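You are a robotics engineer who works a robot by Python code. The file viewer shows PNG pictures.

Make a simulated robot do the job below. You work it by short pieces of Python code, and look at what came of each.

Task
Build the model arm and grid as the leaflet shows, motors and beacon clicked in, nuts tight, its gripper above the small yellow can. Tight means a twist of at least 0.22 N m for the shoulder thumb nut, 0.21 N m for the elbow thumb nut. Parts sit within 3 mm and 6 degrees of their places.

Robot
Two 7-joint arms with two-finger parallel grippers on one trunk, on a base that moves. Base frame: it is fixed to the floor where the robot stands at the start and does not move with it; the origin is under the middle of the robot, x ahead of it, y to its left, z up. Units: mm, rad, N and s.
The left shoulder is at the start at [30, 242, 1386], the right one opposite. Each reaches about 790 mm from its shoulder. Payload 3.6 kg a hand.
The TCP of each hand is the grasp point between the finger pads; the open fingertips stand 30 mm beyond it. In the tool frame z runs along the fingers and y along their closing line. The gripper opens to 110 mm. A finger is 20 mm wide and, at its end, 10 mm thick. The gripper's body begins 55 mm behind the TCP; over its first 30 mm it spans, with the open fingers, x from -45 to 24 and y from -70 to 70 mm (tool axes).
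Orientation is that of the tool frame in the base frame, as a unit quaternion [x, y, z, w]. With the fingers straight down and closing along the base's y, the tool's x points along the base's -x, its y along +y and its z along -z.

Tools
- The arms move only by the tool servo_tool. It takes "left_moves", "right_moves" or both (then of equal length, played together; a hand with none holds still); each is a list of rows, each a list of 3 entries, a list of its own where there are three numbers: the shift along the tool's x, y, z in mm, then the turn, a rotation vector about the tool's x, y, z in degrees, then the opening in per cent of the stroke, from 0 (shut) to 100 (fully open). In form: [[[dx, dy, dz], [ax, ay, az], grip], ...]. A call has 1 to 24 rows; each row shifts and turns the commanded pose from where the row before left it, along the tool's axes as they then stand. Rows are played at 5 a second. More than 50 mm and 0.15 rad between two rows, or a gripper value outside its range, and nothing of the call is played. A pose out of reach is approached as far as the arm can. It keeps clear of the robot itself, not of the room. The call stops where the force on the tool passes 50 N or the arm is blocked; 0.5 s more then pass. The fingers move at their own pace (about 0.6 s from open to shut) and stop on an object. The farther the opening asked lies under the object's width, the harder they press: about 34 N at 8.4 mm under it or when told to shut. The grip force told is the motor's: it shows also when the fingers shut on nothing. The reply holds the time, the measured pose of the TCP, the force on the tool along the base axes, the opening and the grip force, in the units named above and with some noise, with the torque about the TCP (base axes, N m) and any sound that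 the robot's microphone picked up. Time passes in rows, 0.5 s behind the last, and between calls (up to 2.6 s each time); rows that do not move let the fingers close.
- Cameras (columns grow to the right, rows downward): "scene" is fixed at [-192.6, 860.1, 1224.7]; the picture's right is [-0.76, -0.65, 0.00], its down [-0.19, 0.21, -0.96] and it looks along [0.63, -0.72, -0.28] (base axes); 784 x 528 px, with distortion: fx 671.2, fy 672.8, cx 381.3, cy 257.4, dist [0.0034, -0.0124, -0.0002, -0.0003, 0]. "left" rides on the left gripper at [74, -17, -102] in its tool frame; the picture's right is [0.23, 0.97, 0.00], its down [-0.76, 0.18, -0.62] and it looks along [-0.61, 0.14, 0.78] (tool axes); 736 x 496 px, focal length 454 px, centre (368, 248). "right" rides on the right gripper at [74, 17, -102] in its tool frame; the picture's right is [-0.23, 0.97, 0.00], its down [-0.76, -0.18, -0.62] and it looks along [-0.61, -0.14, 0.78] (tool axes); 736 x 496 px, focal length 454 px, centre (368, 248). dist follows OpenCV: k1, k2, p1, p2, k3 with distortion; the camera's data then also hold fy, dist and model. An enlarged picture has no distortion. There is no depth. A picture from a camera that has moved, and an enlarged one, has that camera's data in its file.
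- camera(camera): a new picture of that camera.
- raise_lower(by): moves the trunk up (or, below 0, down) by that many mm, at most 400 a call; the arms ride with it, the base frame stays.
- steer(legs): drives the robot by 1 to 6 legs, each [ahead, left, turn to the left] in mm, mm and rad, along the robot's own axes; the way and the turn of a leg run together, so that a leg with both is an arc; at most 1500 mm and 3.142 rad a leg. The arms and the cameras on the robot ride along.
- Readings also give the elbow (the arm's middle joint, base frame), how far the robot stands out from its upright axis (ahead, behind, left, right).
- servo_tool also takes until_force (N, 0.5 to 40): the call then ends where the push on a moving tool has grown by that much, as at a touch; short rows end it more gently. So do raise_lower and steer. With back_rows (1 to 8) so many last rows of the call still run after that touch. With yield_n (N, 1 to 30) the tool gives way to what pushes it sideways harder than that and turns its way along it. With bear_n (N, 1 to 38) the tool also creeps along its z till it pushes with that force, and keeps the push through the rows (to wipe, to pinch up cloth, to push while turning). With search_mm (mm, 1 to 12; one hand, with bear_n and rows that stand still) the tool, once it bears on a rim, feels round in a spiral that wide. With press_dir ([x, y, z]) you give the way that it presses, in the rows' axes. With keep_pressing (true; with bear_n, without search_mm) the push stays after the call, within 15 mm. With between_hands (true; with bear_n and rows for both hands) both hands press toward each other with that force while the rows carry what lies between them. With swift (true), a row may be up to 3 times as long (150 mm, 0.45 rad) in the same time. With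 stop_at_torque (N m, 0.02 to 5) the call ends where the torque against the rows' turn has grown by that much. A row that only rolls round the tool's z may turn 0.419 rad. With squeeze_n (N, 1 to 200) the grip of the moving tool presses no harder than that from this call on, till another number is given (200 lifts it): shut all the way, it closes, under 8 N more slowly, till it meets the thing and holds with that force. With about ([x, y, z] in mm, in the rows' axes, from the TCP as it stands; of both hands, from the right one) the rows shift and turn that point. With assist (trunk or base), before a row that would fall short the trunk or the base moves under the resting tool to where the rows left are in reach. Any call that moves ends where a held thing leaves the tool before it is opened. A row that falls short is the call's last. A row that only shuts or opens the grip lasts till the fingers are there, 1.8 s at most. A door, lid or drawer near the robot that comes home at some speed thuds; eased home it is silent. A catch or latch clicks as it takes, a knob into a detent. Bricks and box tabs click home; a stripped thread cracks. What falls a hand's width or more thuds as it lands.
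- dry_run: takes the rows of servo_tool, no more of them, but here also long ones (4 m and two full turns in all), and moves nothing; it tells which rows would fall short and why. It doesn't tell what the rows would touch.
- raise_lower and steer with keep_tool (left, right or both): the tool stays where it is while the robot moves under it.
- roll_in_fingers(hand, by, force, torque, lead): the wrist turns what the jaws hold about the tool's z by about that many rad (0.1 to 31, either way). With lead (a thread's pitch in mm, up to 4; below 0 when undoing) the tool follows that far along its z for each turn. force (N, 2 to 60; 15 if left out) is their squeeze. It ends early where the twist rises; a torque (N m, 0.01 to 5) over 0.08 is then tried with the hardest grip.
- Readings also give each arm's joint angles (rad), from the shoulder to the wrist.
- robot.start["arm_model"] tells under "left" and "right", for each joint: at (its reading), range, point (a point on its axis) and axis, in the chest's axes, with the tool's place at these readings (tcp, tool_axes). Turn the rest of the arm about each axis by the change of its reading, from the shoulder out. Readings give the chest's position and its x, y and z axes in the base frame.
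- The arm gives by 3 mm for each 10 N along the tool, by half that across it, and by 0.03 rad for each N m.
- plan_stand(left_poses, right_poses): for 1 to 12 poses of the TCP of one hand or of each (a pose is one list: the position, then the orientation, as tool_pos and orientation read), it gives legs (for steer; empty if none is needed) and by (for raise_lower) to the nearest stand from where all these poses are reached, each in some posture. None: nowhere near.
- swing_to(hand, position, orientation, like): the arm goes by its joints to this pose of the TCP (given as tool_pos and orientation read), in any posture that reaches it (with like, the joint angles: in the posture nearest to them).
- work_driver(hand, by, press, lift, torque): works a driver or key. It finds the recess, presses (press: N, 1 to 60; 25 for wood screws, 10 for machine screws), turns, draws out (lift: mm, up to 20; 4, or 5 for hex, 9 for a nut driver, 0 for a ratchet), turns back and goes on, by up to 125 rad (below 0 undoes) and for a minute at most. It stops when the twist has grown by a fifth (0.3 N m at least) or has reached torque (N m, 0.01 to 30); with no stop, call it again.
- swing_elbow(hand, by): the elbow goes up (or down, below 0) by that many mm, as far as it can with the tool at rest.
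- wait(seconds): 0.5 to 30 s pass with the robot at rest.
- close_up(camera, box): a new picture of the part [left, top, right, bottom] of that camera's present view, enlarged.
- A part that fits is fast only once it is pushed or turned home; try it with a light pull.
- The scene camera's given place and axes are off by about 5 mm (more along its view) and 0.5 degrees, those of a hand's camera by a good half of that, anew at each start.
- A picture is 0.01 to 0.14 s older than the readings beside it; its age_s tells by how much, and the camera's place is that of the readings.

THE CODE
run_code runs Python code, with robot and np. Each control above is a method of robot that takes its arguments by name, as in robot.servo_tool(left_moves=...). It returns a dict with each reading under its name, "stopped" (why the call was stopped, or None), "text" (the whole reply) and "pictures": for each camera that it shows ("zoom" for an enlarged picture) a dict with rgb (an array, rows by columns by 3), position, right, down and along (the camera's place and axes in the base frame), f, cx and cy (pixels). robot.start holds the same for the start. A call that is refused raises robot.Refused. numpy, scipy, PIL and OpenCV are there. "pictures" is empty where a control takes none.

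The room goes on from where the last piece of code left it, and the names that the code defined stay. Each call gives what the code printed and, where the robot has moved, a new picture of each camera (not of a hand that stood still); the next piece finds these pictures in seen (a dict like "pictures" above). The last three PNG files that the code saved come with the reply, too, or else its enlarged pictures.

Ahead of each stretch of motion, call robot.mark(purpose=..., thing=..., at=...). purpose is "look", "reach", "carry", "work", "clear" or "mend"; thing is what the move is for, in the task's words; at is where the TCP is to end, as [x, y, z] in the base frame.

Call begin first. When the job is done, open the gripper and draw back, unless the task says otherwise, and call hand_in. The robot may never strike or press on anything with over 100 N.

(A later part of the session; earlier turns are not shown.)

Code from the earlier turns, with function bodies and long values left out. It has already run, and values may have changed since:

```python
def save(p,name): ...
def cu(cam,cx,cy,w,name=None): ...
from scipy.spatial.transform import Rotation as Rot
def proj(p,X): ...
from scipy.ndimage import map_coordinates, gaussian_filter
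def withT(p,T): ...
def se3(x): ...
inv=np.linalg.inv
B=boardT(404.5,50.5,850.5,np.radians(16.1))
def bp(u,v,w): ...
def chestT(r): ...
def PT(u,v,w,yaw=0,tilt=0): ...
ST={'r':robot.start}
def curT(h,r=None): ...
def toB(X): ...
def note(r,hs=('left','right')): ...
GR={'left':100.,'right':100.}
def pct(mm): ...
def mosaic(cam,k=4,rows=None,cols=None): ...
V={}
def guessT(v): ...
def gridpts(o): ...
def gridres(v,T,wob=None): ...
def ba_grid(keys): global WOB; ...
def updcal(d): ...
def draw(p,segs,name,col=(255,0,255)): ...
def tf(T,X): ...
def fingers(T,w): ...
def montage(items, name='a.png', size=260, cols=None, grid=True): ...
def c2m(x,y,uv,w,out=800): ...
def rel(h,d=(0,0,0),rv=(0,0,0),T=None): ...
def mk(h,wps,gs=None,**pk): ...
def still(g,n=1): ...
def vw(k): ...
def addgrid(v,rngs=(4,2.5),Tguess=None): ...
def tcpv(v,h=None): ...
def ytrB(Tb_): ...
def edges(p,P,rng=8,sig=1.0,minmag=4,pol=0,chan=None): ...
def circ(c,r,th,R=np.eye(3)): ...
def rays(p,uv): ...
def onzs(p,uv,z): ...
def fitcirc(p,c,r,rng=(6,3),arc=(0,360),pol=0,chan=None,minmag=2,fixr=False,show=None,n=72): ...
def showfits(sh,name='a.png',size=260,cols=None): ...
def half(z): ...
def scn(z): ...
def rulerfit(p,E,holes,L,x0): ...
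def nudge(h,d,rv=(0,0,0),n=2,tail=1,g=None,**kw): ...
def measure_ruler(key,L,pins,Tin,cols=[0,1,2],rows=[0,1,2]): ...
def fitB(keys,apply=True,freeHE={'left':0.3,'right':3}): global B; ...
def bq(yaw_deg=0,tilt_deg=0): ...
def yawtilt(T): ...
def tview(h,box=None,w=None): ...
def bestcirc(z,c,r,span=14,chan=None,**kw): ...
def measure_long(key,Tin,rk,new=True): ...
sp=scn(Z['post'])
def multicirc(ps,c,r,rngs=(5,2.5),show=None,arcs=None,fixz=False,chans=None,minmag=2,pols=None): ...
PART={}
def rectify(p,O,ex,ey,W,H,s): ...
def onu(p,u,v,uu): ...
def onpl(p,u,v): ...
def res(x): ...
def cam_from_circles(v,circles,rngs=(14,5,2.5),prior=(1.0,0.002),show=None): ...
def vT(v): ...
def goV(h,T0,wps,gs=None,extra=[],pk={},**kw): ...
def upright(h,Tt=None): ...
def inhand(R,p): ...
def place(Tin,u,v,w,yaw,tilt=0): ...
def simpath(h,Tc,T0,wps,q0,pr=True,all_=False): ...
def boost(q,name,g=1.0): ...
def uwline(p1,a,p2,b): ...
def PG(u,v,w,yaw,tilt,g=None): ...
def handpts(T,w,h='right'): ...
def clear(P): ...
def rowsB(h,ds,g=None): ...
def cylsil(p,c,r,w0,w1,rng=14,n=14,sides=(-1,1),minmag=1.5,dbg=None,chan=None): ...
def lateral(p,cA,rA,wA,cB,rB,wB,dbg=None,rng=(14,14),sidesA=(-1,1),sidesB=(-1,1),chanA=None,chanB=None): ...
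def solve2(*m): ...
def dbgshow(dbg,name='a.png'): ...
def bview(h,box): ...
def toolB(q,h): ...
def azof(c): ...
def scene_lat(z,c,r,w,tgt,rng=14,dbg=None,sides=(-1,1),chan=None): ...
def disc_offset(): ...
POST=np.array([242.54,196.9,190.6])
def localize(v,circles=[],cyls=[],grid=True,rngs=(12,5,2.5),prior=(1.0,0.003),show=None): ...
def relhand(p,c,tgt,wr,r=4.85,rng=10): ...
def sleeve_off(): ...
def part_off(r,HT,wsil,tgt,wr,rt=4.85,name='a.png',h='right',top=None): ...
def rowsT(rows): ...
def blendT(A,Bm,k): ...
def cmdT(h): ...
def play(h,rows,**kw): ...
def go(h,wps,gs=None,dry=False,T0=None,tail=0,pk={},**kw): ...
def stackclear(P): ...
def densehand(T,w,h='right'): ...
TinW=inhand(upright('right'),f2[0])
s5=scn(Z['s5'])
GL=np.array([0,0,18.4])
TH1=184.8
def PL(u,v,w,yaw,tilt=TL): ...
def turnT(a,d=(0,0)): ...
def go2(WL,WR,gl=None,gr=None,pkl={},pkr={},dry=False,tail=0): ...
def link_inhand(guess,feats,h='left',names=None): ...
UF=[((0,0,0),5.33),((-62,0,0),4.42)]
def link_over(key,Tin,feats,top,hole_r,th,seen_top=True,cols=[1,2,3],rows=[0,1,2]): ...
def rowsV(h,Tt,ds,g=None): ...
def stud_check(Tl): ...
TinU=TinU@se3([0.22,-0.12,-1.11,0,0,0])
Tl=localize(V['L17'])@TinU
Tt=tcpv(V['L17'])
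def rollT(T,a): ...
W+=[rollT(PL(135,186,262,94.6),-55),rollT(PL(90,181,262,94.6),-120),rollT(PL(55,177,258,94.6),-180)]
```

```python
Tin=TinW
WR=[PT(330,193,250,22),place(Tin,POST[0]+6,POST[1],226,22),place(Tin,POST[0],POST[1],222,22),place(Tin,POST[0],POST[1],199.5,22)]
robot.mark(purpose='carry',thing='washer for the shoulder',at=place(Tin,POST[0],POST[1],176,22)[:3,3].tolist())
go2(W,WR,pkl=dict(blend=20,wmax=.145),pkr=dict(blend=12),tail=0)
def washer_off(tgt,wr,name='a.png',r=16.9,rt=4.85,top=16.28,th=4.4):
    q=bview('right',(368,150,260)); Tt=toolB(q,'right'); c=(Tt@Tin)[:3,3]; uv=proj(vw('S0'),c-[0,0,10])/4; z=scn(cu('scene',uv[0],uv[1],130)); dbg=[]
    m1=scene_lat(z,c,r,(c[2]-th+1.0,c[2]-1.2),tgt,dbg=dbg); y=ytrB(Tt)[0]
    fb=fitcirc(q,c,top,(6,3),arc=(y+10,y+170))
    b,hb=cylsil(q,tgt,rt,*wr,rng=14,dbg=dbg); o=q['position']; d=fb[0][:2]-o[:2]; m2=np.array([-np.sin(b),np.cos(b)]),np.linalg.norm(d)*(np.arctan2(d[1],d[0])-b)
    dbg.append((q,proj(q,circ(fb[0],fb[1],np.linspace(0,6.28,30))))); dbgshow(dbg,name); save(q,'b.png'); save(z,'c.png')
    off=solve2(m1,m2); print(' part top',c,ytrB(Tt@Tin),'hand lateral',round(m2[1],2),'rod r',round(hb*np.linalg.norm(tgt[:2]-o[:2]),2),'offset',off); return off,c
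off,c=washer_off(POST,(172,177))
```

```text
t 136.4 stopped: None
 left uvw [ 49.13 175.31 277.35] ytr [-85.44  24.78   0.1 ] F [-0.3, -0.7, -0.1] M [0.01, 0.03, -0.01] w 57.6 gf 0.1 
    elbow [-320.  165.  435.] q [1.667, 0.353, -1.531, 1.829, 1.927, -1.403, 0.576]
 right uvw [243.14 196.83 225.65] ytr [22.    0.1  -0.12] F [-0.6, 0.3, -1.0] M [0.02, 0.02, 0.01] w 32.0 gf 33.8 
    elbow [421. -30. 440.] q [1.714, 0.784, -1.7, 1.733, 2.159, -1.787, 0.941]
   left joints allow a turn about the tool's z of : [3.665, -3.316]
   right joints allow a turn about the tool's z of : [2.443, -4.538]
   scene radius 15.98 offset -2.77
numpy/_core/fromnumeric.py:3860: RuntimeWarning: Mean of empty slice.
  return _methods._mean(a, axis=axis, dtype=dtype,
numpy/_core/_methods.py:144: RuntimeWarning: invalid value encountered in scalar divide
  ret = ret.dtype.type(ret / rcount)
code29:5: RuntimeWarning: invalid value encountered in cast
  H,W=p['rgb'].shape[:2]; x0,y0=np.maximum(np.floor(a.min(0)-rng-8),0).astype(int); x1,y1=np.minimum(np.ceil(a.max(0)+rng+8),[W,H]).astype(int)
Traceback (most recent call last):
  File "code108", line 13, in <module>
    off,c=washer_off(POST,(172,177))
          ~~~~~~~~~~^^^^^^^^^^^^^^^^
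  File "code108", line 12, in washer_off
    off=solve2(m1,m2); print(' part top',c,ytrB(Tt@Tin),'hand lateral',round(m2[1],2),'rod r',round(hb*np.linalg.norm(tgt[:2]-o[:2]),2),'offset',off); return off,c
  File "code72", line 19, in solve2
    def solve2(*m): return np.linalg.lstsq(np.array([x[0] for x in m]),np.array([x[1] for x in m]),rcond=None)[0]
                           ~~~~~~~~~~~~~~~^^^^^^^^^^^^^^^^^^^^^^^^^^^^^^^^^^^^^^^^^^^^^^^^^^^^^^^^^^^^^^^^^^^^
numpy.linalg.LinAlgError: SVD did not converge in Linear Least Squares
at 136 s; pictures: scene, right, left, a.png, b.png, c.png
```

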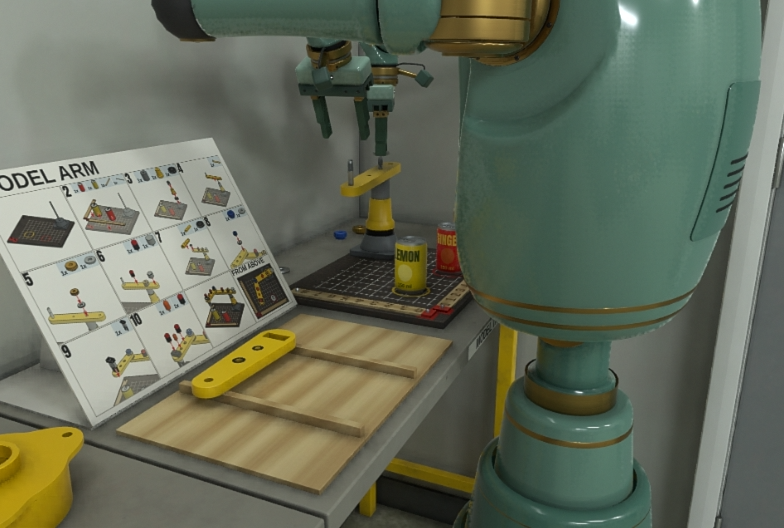

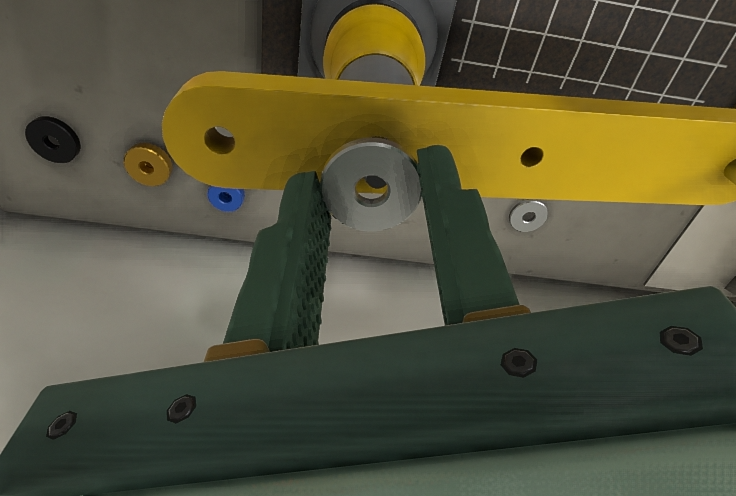

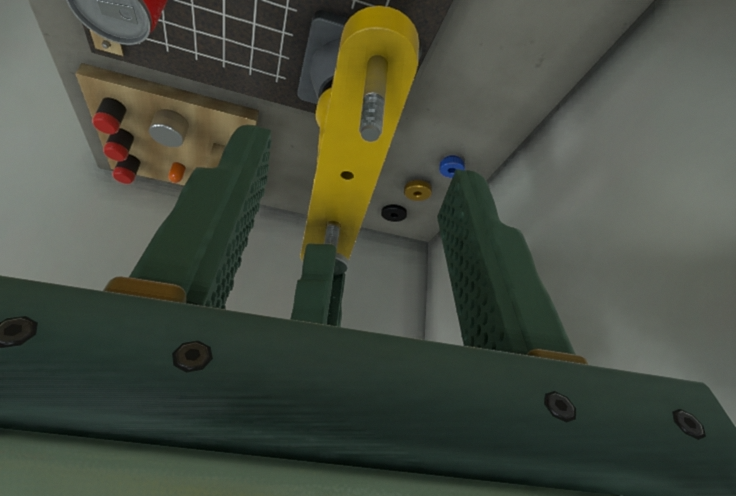

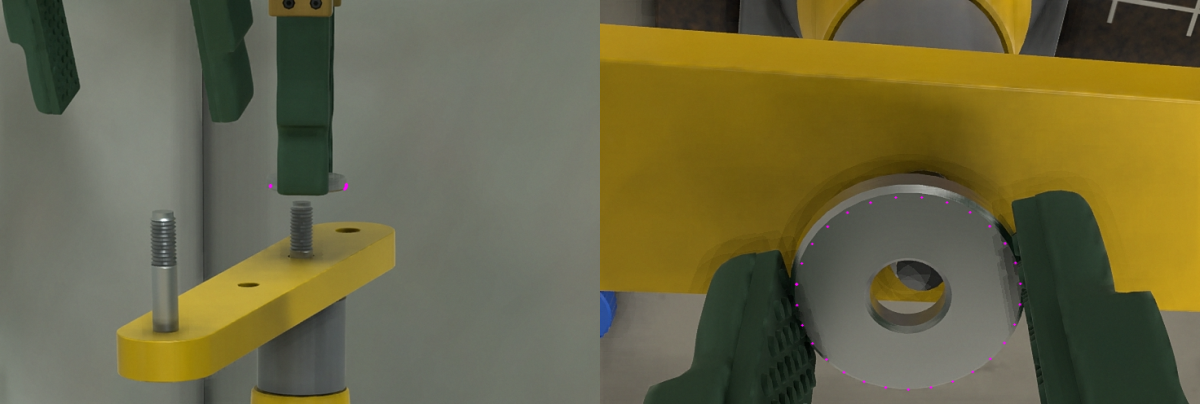

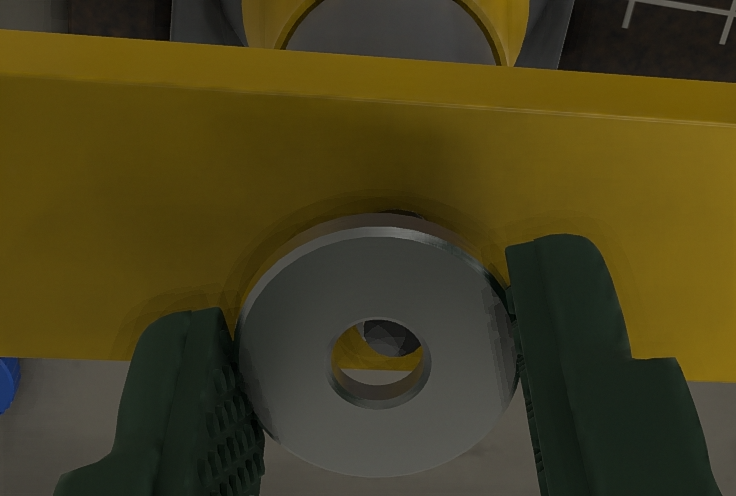

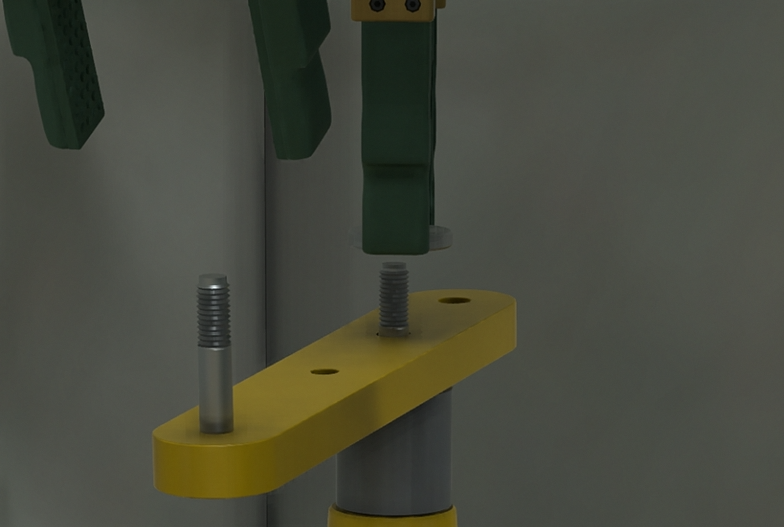

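```python
POST=np.array([242.3,196.7,190.6])
def ring_over(key,tgt,top_r,arc=(0,360),cols=[1,2,3],rows=[0,1],tip=True,circles=[]):
    V[key]=mosaic('right',rows=rows,cols=cols); v=V[key]; Tt=localize(v,circles); c=(Tt@Tin)[:3,3]; y=ytrB(Tt)[0]
    z=half(withT(cu('right',*(proj(vw(key),c)/4),150),v['T'])); sh=[]
    f=fitcirc(z,c,top_r,(8,3),arc=(y+10,y+170),show=sh); print('part top',f[0],'r',round(f[1],2),'offset by grid',f[0]-tgt)
    if tip:
        g=fitcirc(z,tgt,3.97,(16,5,3),arc=(y+20,y+160),show=sh,fixr=True,minmag=3); print('tip seen',g[0],g[2:],'offset',f[0]-g[0])
    draw(z,[circ(s_[1],s_[2],np.linspace(0,6.3,40)) for s_ in sh],'a.png'); return Tt,f[0]
Tt,c=ring_over('R12',POST,16.28)
```

```text
grid pts 96 fix [-0.58 -0.25 -0.41  0.03 -0.01 -0.06] med 0.03 tcp [244.22 196.38 226.91] [22.11  0.   -0.06]
part top [244.28 196.75 201.06] r 16.2 offset by grid [ 1.98  0.05 10.46]
tip seen [242.03 197.37 190.6 ] (np.float64(0.23204270354739986), 59) offset [ 2.25 -0.62 10.46]
at 136 s; pictures: a.png
```

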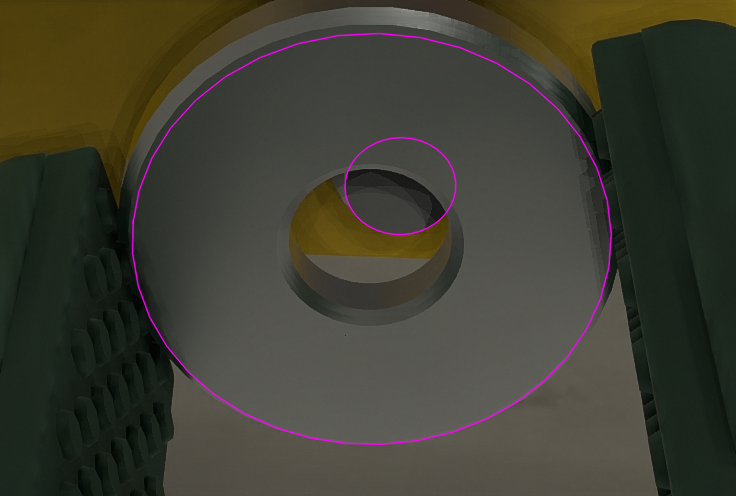

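```python
r=play('right',rowsV('right',Tt,[(-1.3,0.8,-1),(-0.5,0.3,-2),(0,0,-2),(0,0,-2),(0,0,-2),(0,0,-4.5),(0,0,-4.5),(0,0,-3),(0,0,-1.5),(0,0,-1.0)]),until_force=6)
z=scn(cu('scene',380,165,130,'b.png')); q=tview('right',(368,190,150)); save(q,'a.png')
```

```text
t 138.7 stopped: None
 right uvw [241.58 197.6  200.45] ytr [22.    0.1  -0.12] F [0.3, -0.1, 0.3] M [0.01, 0.0, -0.03] w 32.0 gf 34.1 
    elbow [421. -27. 426.] q [1.658, 0.773, -1.703, 1.724, 2.094, -1.74, 0.925]
   right joints allow a turn about the tool's z of : [2.443, -4.363]
    vs commanded [ 0.66 -0.63  1.48  0.11 -0.24 -0.  ]
at 139 s; pictures: scene, right, b.png, a.png
```

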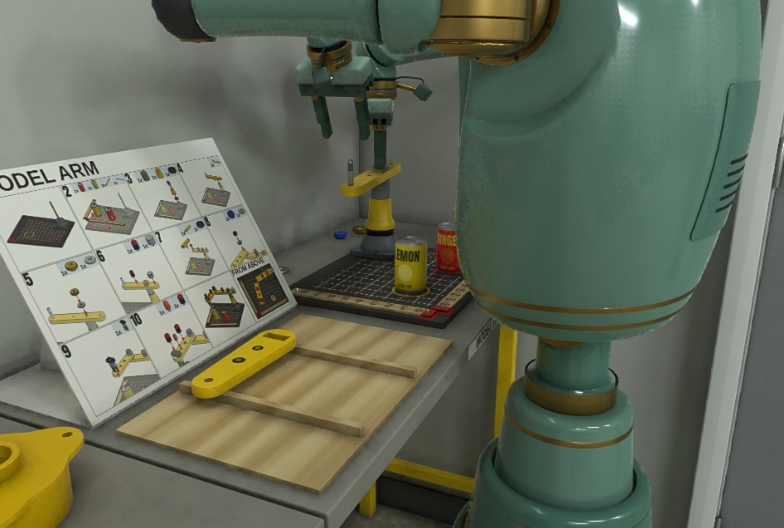

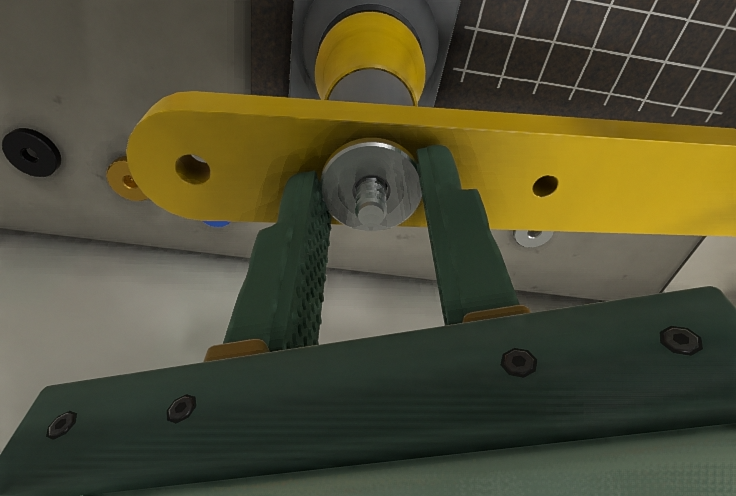

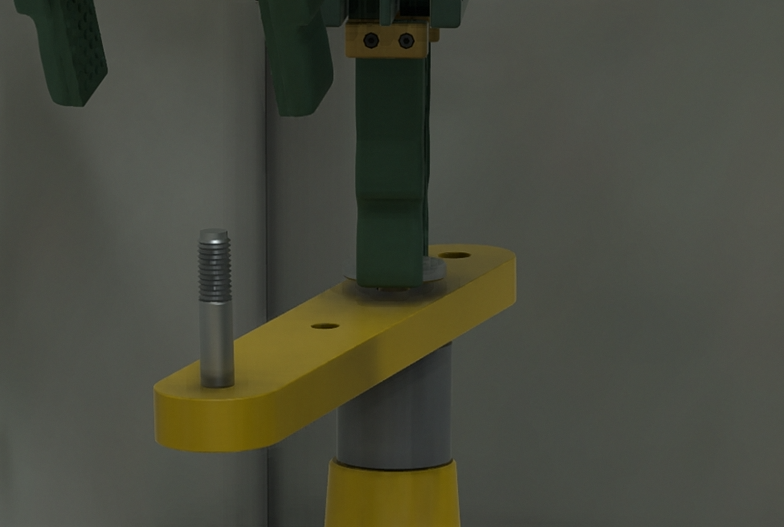

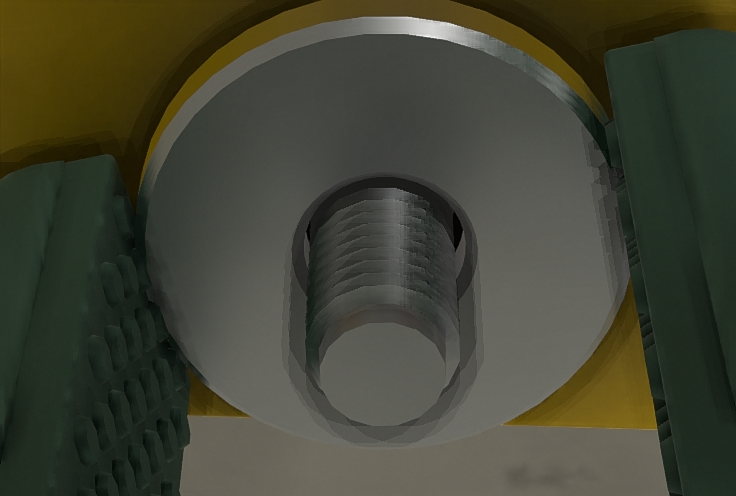

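```python
robot.mark(purpose='clear',thing='washer for the shoulder',at=bp(250,202,236).tolist())
play('right',still(pct(50),1))
N_=PART['brass']
robot.mark(purpose='reach',thing='brass thumb nut',at=bp(N_[0],N_[1],25).tolist())
W=[PT(243,198,236,22),PT(300,232,240,18),PT(385,262,205,12)]
r=go('right',W,pk=dict(blend=15))
z=scn(cu('scene',380,165,130,'a.png'))
r=note(robot.steer(legs=[[0,0,0.268]],keep_tool='both')); CMD={'left':None,'right':None}; print(r['robot x, y, heading'],toB([*r['robot x, y, heading'][:2],0]),r['stands out'])
```

```text
t 139.4 stopped: None
 right uvw [241.49 197.31 200.55] ytr [22.   -0.27 -0.12] F [-0.4, -0.5, -1.1] M [-0.02, 0.0, 0.0] w 49.9 gf 0.0 
    elbow [418. -26. 427.] q [1.66, 0.77, -1.705, 1.719, 2.1, -1.745, 0.927]
   left_mean force : [0.16, -0.14, 0.0]
   right_mean force : [-0.24, 0.06, 0.0]
   right joints allow a turn about the tool's z of : [2.443, -4.363]
    vs commanded [ 0.73 -0.29  1.01  0.08  0.18 -0.  ]
t 141.8 stopped: None
 right uvw [383.03 262.59 205.69] ytr [12.21 -0.12 -0.05] F [-0.7, -0.4, -0.2] M [0.02, 0.0, 0.0] w 49.9 gf 0.1 
    elbow [414. -25. 420.] q [1.616, 0.754, -1.632, 1.145, 2.143, -1.798, 0.564]
   right joints allow a turn about the tool's z of : [2.793, -3.665]
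    vs commanded [-0.99  1.8  -0.69  0.05  0.12 -0.21]
t 144.5 stopped: None
 left uvw [ 51.55 173.58 277.75] ytr [-85.62  24.47   0.2 ] F [0.0, 0.5, -0.5] M [-0.01, 0.02, 0.02] w 57.6 gf 0.1 
    elbow [-313.  100.  430.] q [1.641, 0.005, -1.499, 1.536, 1.995, -1.438, 0.356]
 right uvw [384.25 262.14 206.09] ytr [11.96 -0.37 -0.11] F [1.3, 0.5, -0.2] M [0.0, -0.02, 0.03] w 49.9 gf 0.1 
    elbow [447. -17. 425.] q [1.609, 1.251, -1.625, 1.485, 2.124, -1.792, 0.674]
[156.7, 50.1, 0.37] [ -68.27 -235.65 -852.79] [518.0, 324.0, 296.0, 591.0]
at 144 s; pictures: scene, right, a.png
```

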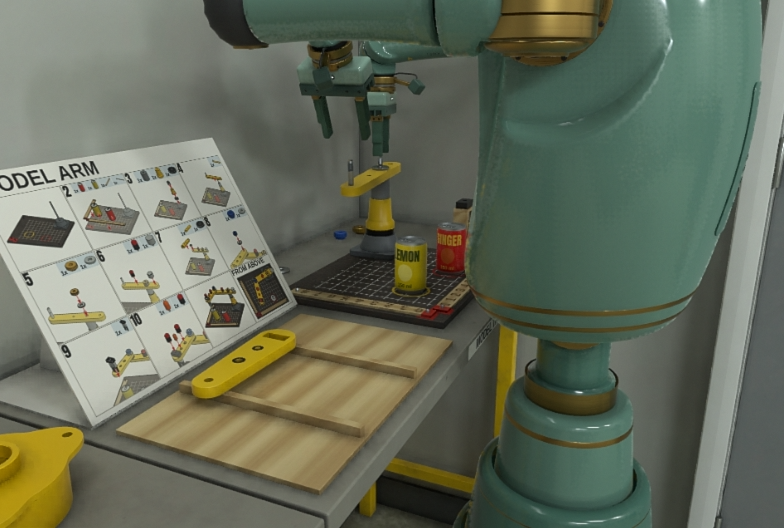

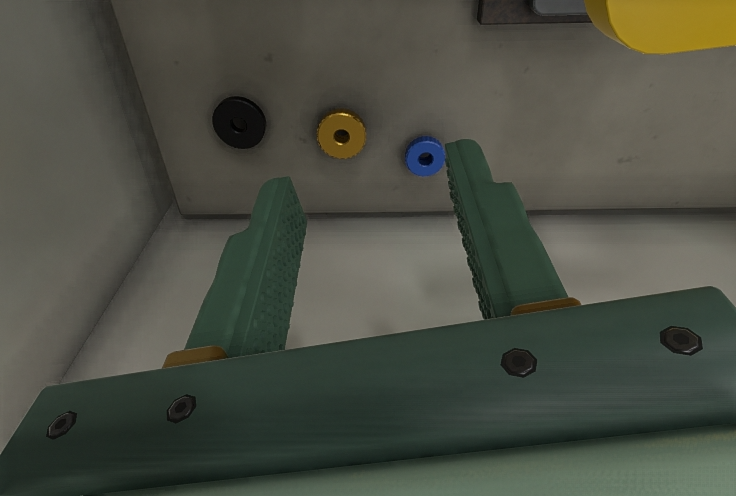

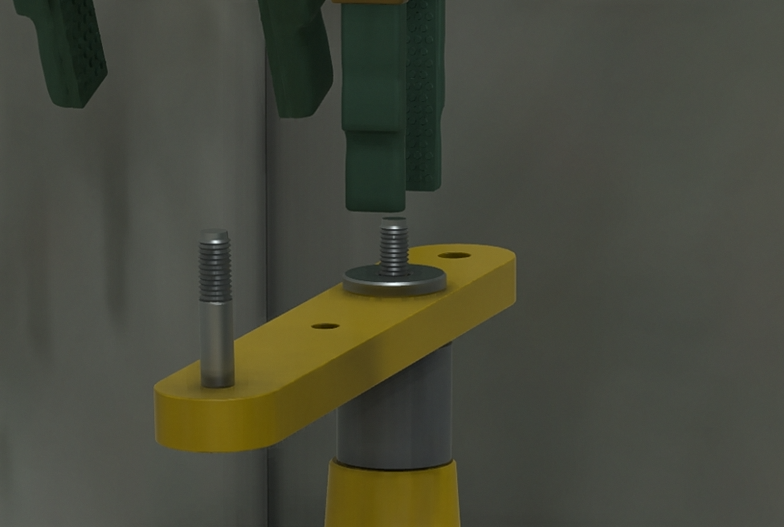

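```python
W=[PT(N_[0],N_[1]-4,100,12),PT(N_[0],N_[1],24,12)]
r=go('right',W,dry=True)
if 'every row' in r['text']:
    go('right',W,[pct(52),pct(52)],pk=dict(blend=25))
    q=tview('right',(368,190,200)); sh=[]; f=bestcirc(q,(0,0,21.5),5.37,span=45,show=sh); print(f,'z by size',-103.5+125*5.37/f[1]); draw(q,[circ(s_[1],s_[2],np.linspace(0,6.3,50)) for s_ in sh],'a.png')
    uv=proj(vw('S0'),N_)/4; z=scn(cu('scene',uv[0],uv[1],130)); draw(z,fingers(inv(B)@curT('right'),52),'b.png')
for p_,c_,w0,w1 in [(s5,(-210.6,47.6),49,64),(sp,POST[:2],173,187)]:
    o=np.array(p_['position']); d=np.array(c_)-o[:2]; d/=np.linalg.norm(d); ws=np.linspace(w0,w1,300); uv=proj(p_,np.c_[np.tile(np.array(c_)-4.5*d,(300,1)),ws]); g=map_coordinates(p_['rgb'].astype(float).mean(2),[uv[:,1],uv[:,0]],order=1); g-=gaussian_filter(g,25)
    ps=np.linspace(0.8,2.6,181); print('pitch',ps[np.argmax([abs((g*np.exp(2j*np.pi*ws/p)).sum()) for p in ps])])
```

```text
7 rows; every row is in reach
t 146.2 stopped: None
 right uvw [405.82 323.6   23.59] ytr [11.96 -0.06  0.17] F [0.1, -0.6, 0.5] M [-0.02, 0.0, -0.01] w 51.0 gf 0.1 
    elbow [359.  65. 331.] q [1.206, 0.812, -1.543, 0.668, 2.004, -1.365, 0.108]
   right joints allow a turn about the tool's z of : [2.967, -3.142]
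    vs commanded [-0.09  1.71  0.41 -0.17  0.06  0.04]
(array([-0.81, -0.26, 21.5 ]), np.float64(5.366076275660106), np.float64(0.07368605759284125), 72) z by size 21.59140114998206
pitch 1.5
pitch 1.5
at 146 s; pictures: scene, right, a.png, b.png
```

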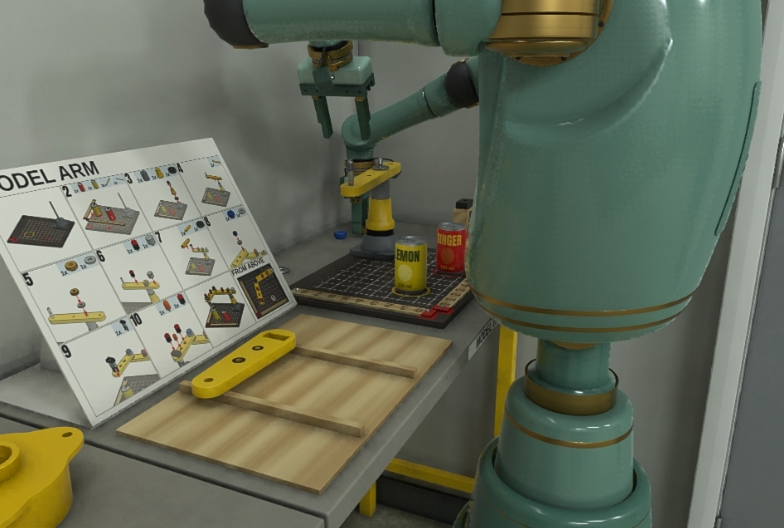

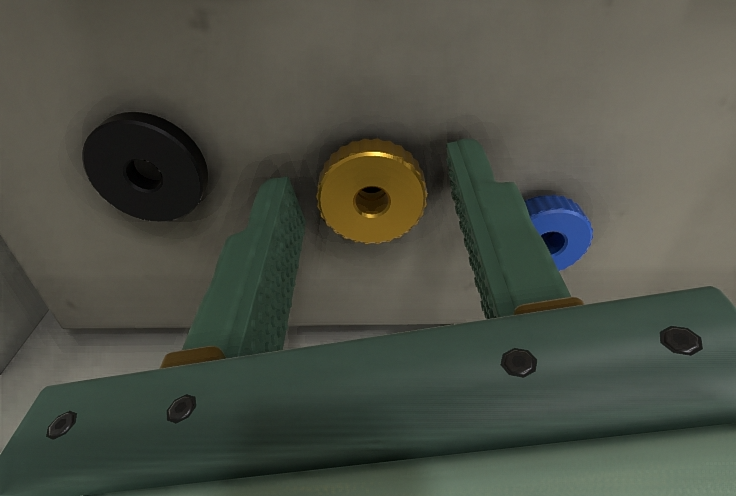

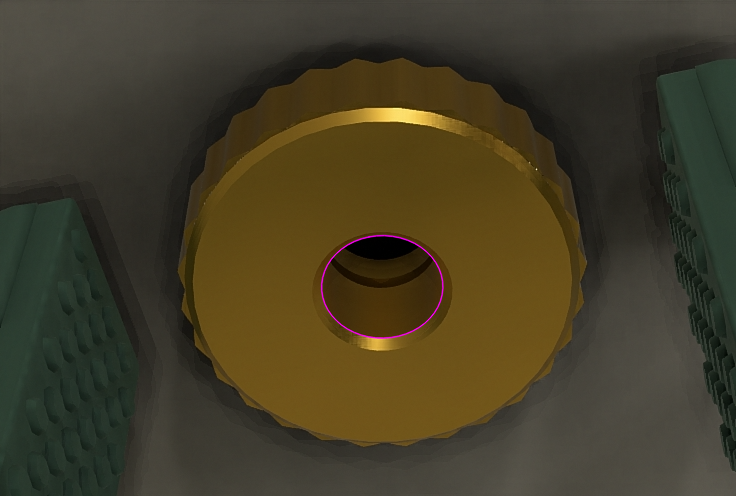

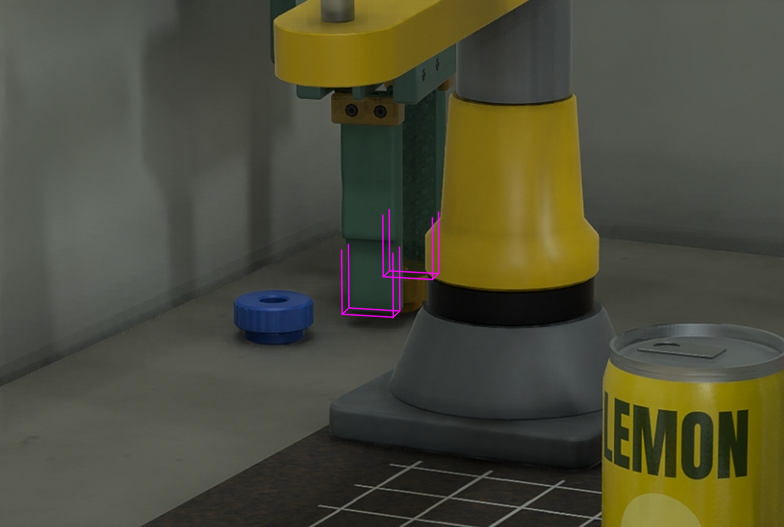

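```python
play('right',[[[-0.7,-0.2,0.6],[0,0,0],pct(42)]]+still(pct(24),2))
def nut_inhand(r_top=17.2,z0=20.5):
    q=tview('right',(368,190,200)); sh=[]; f=bestcirc(q,(0,0,z0+.5),5.37,span=14,show=sh); g=fitcirc(q,(f[0][0],f[0][1],z0),r_top,(8,3),show=sh); print('nut in hand',f[:2],g[:3]); draw(q,[circ(s_[1],s_[2],np.linspace(0,6.3,50)) for s_ in sh],'c.png'); return f,g
f,g=nut_inhand(16.9)
Tin=inhand(upright('right'),g[0]); print(np.degrees(Rot.from_matrix(Tin[:3,:3]).as_rotvec()))
W=[PT(N_[0]-3,N_[1]-8,120,14),PT(350,265,245,22),place(Tin,POST[0]+12,POST[1]+6,232,26),place(Tin,POST[0],POST[1],228,26),place(Tin,POST[0],POST[1],210,26)]
robot.mark(purpose='carry',thing='brass thumb nut',at=place(Tin,POST[0],POST[1],204,26)[:3,3].tolist())
go('right',W,pk=dict(blend=18))
Tt,c=ring_over('R13',POST,g[1],tip=False)
z=scn(cu('scene',380,160,130,'b.png')); m1=scene_lat(z,c,18,(c[2]-8,c[2]-2),POST)
```

```text
t 147.4 stopped: None
 right uvw [407.24 323.09  21.99] ytr [11.96 -0.15  0.31] F [-1.1, 0.3, 0.8] M [-0.03, 0.0, 0.03] w 33.1 gf 30.8 
    elbow [358.  61. 329.] q [1.206, 0.801, -1.539, 0.648, 2.007, -1.367, 0.096]
   left_mean force : [-0.58, -0.26, -0.31]
   right_mean force : [-0.65, -0.29, 0.09]
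   right joints allow a turn about the tool's z of : [2.967, -3.142]
    vs commanded [ 1.42  0.2   1.31 -0.26  0.13  0.03]
nut in hand (array([-0.1 ,  0.03, 21.  ]), np.float64(5.363103553992711)) (array([-0.54,  0.17, 20.5 ]), np.float64(16.942993012200265), np.float64(0.5946882765468243))
[ 0.31 -0.15 -0.  ]
t 150.0 stopped: None
 right uvw [244.99 196.   233.05] ytr [25.92  0.03  0.02] F [0.5, -0.5, -1.0] M [0.02, 0.01, 0.01] w 33.1 gf 31.2 
    elbow [446. -12. 430.] q [1.663, 1.23, -1.621, 2.009, 2.157, -1.866, 1.009]
   right joints allow a turn about the tool's z of : [2.094, -4.538]
    vs commanded [ 1.34 -1.82 -2.55  0.28 -0.17  0.08]
grid pts 114 fix [-1.92  0.24 -1.3   0.02  0.    0.03] med 0.03 tcp [244.96 195.36 232.98] [25.9  -0.06  0.08]
part top [244.93 195.13 212.48] r 17.38 offset by grid [ 2.63 -1.57 21.88]
   scene radius 17.85 offset -2.05
at 150 s; pictures: scene, right, c.png, a.png, b.png
```

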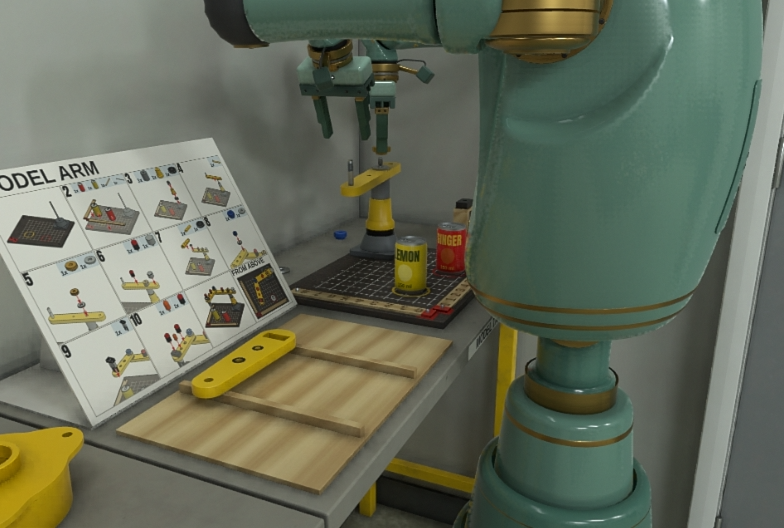

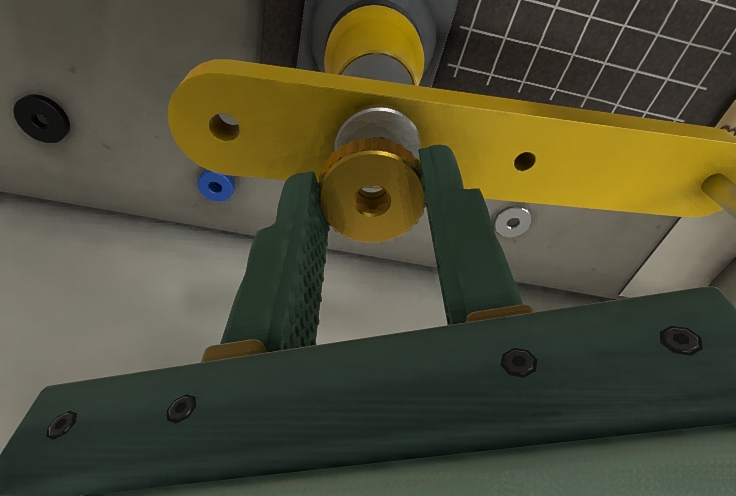

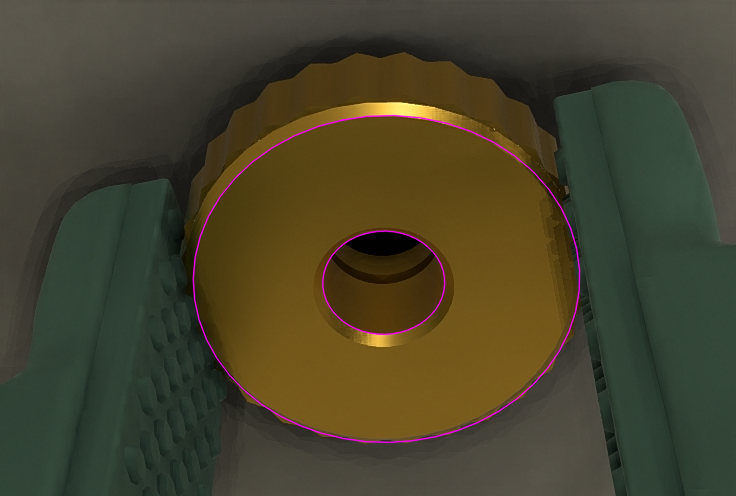

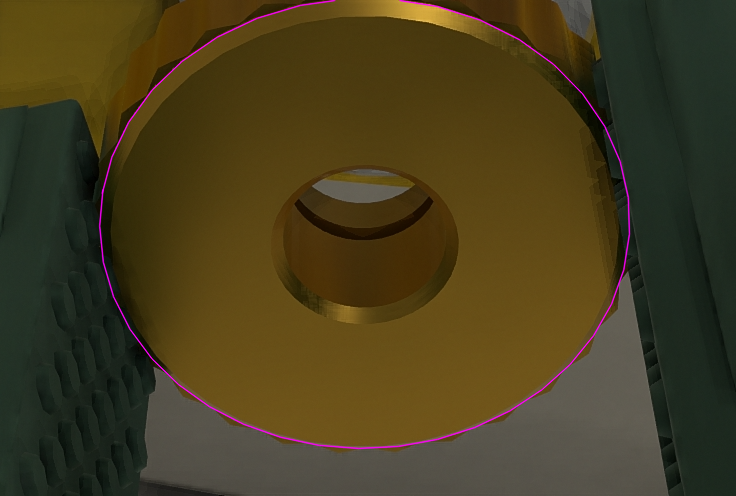

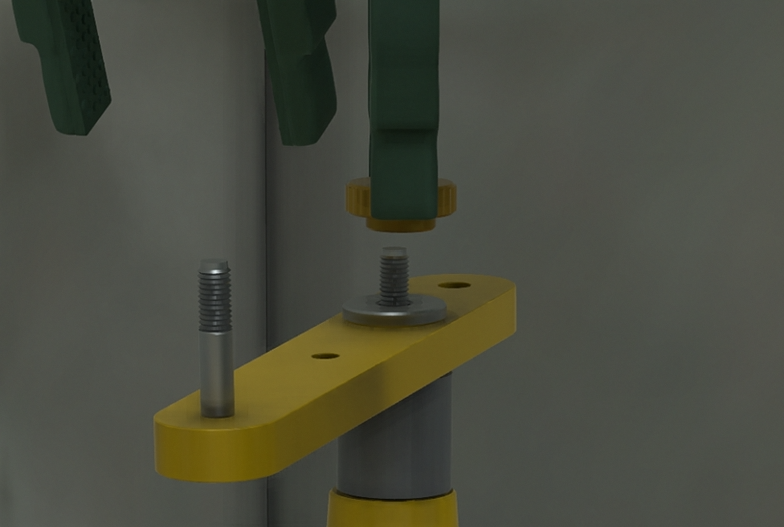

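```python
Tin[:3,3]=[-0.4,0.1,20.5]
def nut_check(key,tgt,r=18,cols=[2,3],rows=[0,1],circles=[]):
    V[key]=mosaic('right',rows=rows,cols=cols); Tt=localize(V[key],circles); c=(Tt@Tin)[:3,3]; print('nut top',c,'offset by grid',c-tgt)
    uv=proj(vw('S0'),tgt)/4; z=scn(cu('scene',uv[0],uv[1],130,'b.png')); m1=scene_lat(z,c,r,(c[2]-8,c[2]-2),tgt); return Tt,c
r=play('right',rowsV('right',Tt,[(-1.6,0.8,-2.2),(-0.7,0.3,-3)])+still(GR['right']))
Tt,c=nut_check('R14',POST)
```

```text
t 150.6 stopped: None
 right uvw [241.07 196.49 226.05] ytr [25.92  0.13 -0.02] F [0.1, 0.2, -0.6] M [0.01, 0.0, 0.0] w 33.1 gf 31.0 
    elbow [444. -12. 430.] q [1.648, 1.222, -1.625, 2.007, 2.135, -1.847, 1.007]
   right joints allow a turn about the tool's z of : [2.094, -4.538]
    vs commanded [ 0.83  0.33 -0.11  0.25 -0.24  0.06]
grid pts 114 fix [-1.68 -0.12 -0.63  0.01 -0.01 -0.01] med 0.03 tcp [241.89 196.14 226.76] [25.94 -0.04  0.08]
nut top [241.61 196.43 206.26] offset by grid [-0.69 -0.27 15.66]
   scene radius 17.9 offset -0.03
at 151 s; pictures: scene, right, b.png
```

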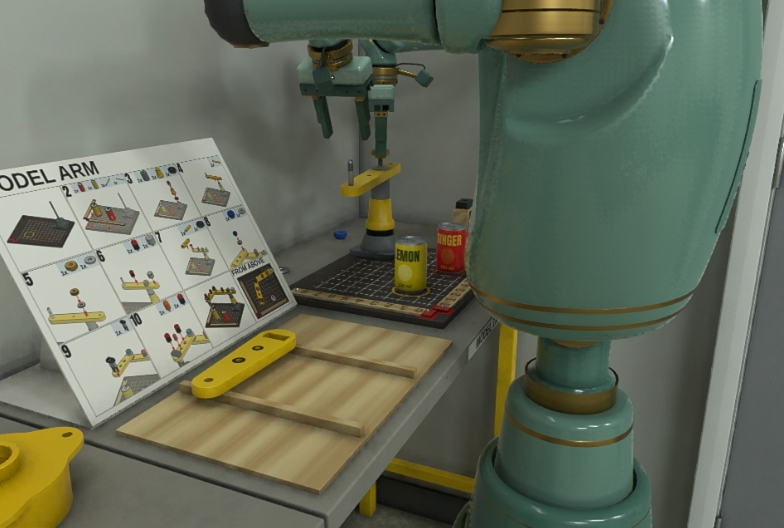

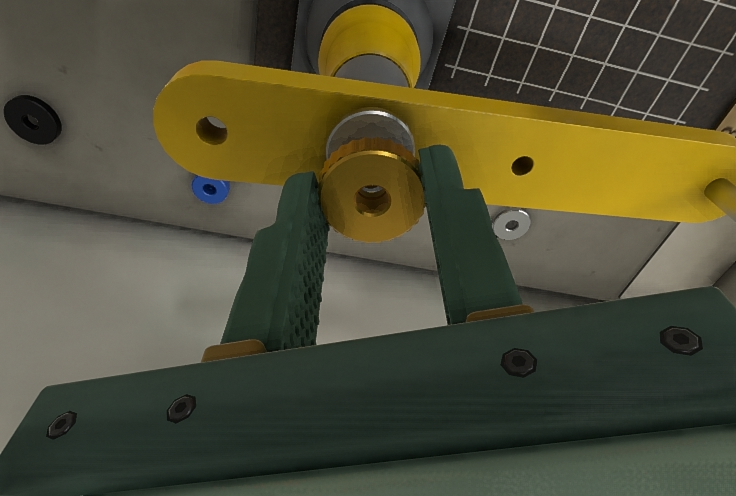

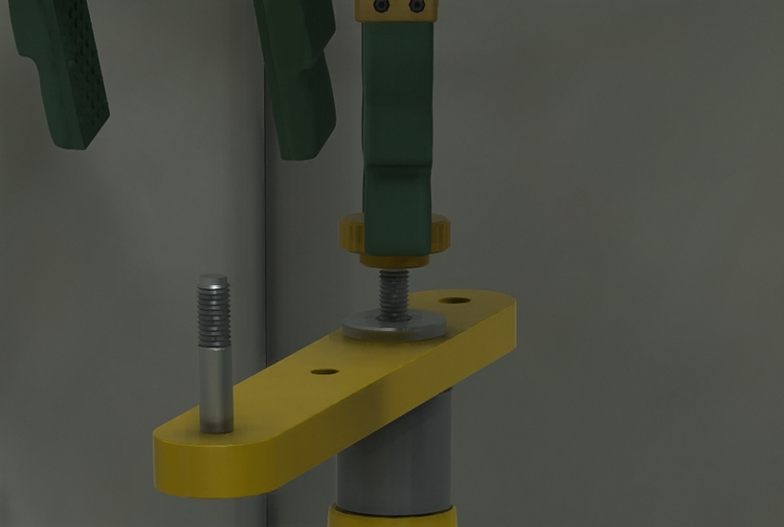

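```python
r=play('right',rowsV('right',Tt,[(0.4,0.15,-0.6)]+[(0,0,-0.9)]*11),until_force=4)
Tt,c=nut_check('R15',POST)
```

```text
t 153.3 stopped: None
 right uvw [240.16 196.23 214.85] ytr [25.92  0.07  0.13] F [-0.5, -0.2, -0.4] M [-0.01, 0.03, -0.01] w 33.1 gf 31.5 
    elbow [443. -10. 425.] q [1.618, 1.216, -1.627, 2.0, 2.098, -1.813, 0.991]
   right joints allow a turn about the tool's z of : [2.094, -4.014]
    vs commanded [ 0.41  1.59  0.62  0.04 -0.11  0.05]
grid pts 114 fix [ 0.21 -1.06 -0.04  0.02 -0.01 -0.03] med 0.03 tcp [241.83 196.88 215.36] [25.94  0.    0.1 ]
nut top [241.53 197.18 194.86] offset by grid [-0.77  0.48  4.26]
   scene radius 17.87 offset 0.67
at 153 s; pictures: scene, right, b.png
```

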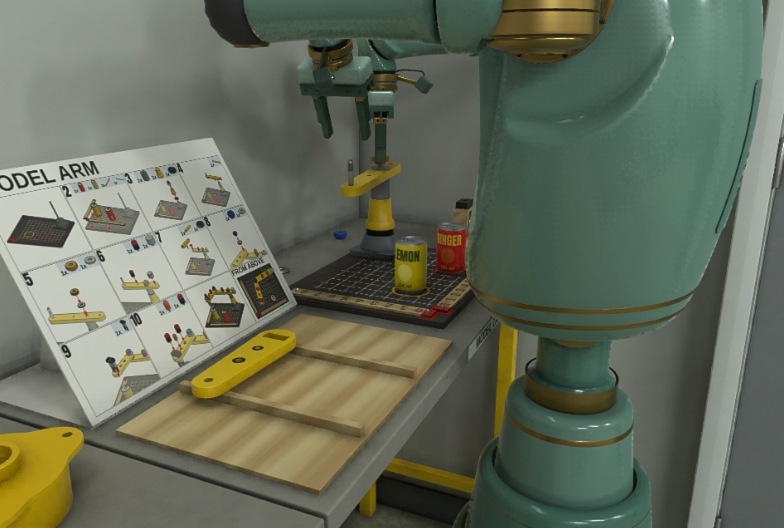

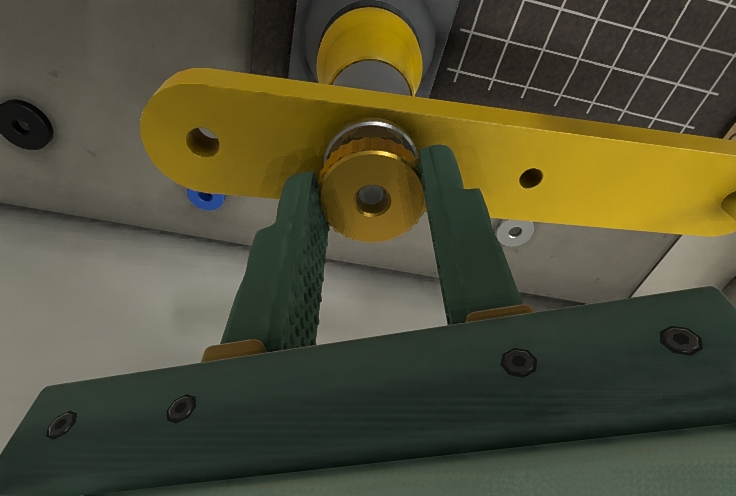

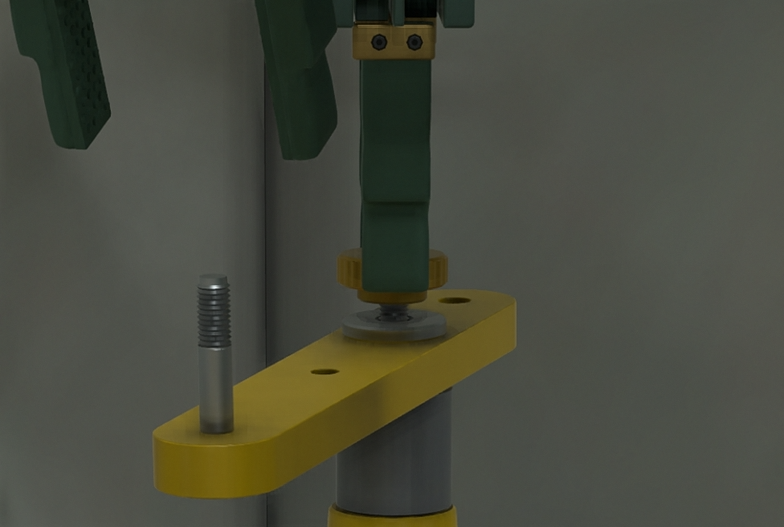

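```python
r=play('right',rowsV('right',Tt,[(0.5,-0.35,-0.4)]+[(0,0,-0.6)]*10),until_force=4); print(r['text'][-400:])
Tt,c=nut_check('R16',POST)
```

```text
t 155.5 stopped: stopped in row 8 (right hand): the force on the tool changed by as much as was asked; the commanded pose now lies on the row's line, as far along as the tool got
 right uvw [241.21 196.66 212.15] ytr [26.03 -0.12 -0.04] F [-1.7, -0.4, -0.8] M [0.03, 0.06, -0.01] w 33.1 gf 31.1 
    elbow [441. -11. 424.] q [1.613, 1.218, -1.627, 2.0, 2.094, -1.808, 0.984]
   right joints allow a turn about the tool's z of : [2.094, -4.014]
   stopped in row 8 (right hand) : the force on the tool changed by as much as was asked; the commanded pose now lies on the row's line, as far along as the tool got
own, up): [-399.0, 364.0]
robot x, y, heading: [156.7, 50.0, 0.37]
stands out: [458.0, 324.0, 296.0, 592.0]
chest position: [181.1, 54.4, 1285.1]
chest axes: [[0.9309, 0.3577, -0.0738], [-0.3587, 0.9335, 0.0001], [0.0689, 0.0263, 0.9973]]
stopped in row 8 (right hand): the force on the tool changed by as much as was asked; the commanded pose now lies on the row's line, as far along as the tool got
grid pts 115 fix [-0.84  0.9  -1.86  0.02  0.06  0.01] med 0.04 tcp [242.23 196.36 213.22] [25.95 -0.06  0.15]
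nut top [241.92 196.63 192.72] offset by grid [-0.38 -0.07  2.12]
   scene radius 17.84 offset 0.07
at 155 s; pictures: scene, b.png
```

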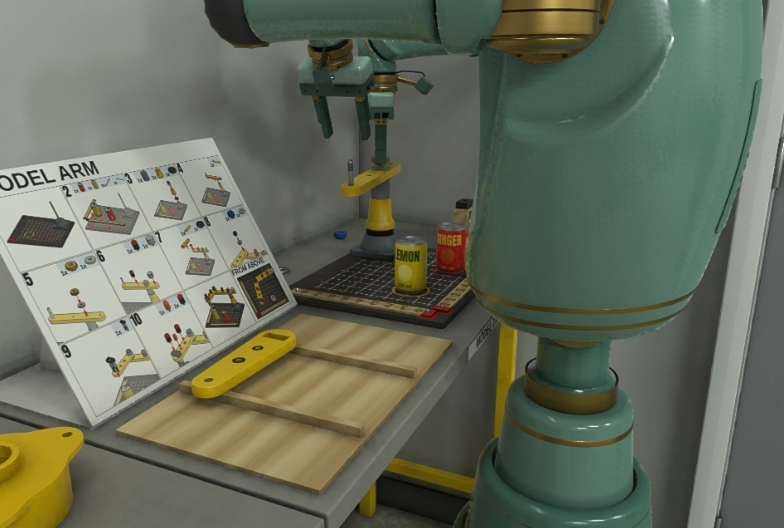

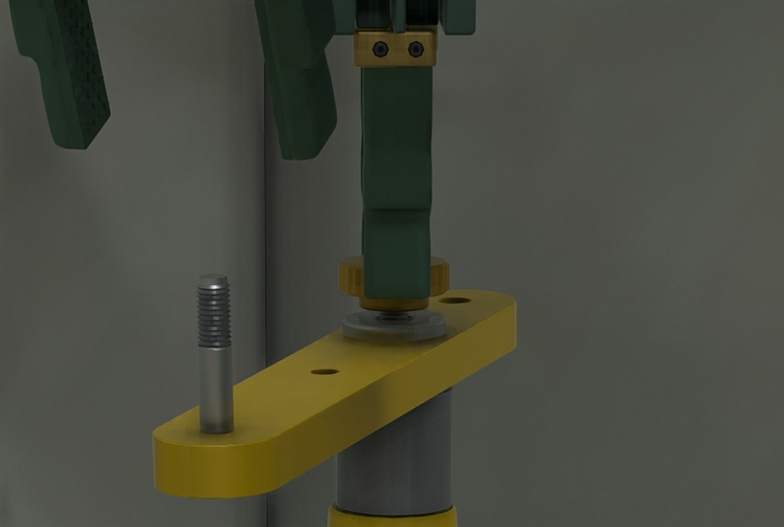

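```python
def dirv(a): return np.array([np.cos(np.radians(a)),np.sin(np.radians(a))])
g_=POST[:2]+138*dirv(TH1); yH=TH1-270
W=[PG(g_[0]-22,g_[1]-2,215,yH,25,GL),PG(g_[0],g_[1],160,yH,25,GL)]
simpath('left',chestT(ST['r']),curT('left'),W,ST['r']['left_joint angles'])
r=go('left',W,dry=True)
if 'every row' in r['text']:
    robot.mark(purpose='reach',thing='upper arm link',at=W[-1][:3,3].tolist())
    go('left',W,pk=dict(vmax=30),tail=1)
    V['L18']=mosaic('left',rows=[0,1,2],cols=[0,1,2]); Tt=localize(V['L18']); print('G',tf(Tt,GL),'want',g_)
    z=scn(cu('scene',355,170,130,'b.png'))
```

```text
left end q [ 1.43 -0.15 -1.58  1.29  1.78 -1.3   0.22] max err 0.0 elbow [-258.   89.  365.] max elbow u -258 max|q7| 0.34 max q4 1.5
5 rows; every row is in reach
t 157.1 stopped: None
 left uvw [ 96.98 187.26 173.93] ytr [-85.25  24.9    0.12] F [0.5, -0.3, -0.2] M [-0.02, 0.01, 0.03] w 57.6 gf 0.1 
    elbow [-260.   87.  365.] q [1.426, -0.155, -1.585, 1.283, 1.777, -1.295, 0.215]
   left joints allow a turn about the tool's z of : [3.142, -3.316]
    vs commanded [ 1.    2.75  2.56 -0.1   0.1   0.04]
grid pts 114 fix [ 0.06  0.46 -0.37 -0.02 -0.01 -0.02] med 0.01 tcp [ 97.13 186.89 174.92] [-85.22  24.84   0.17]
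G [[104.83 187.58 158.22]] want [104.78 185.15]
at 157 s; pictures: scene, left, b.png
```

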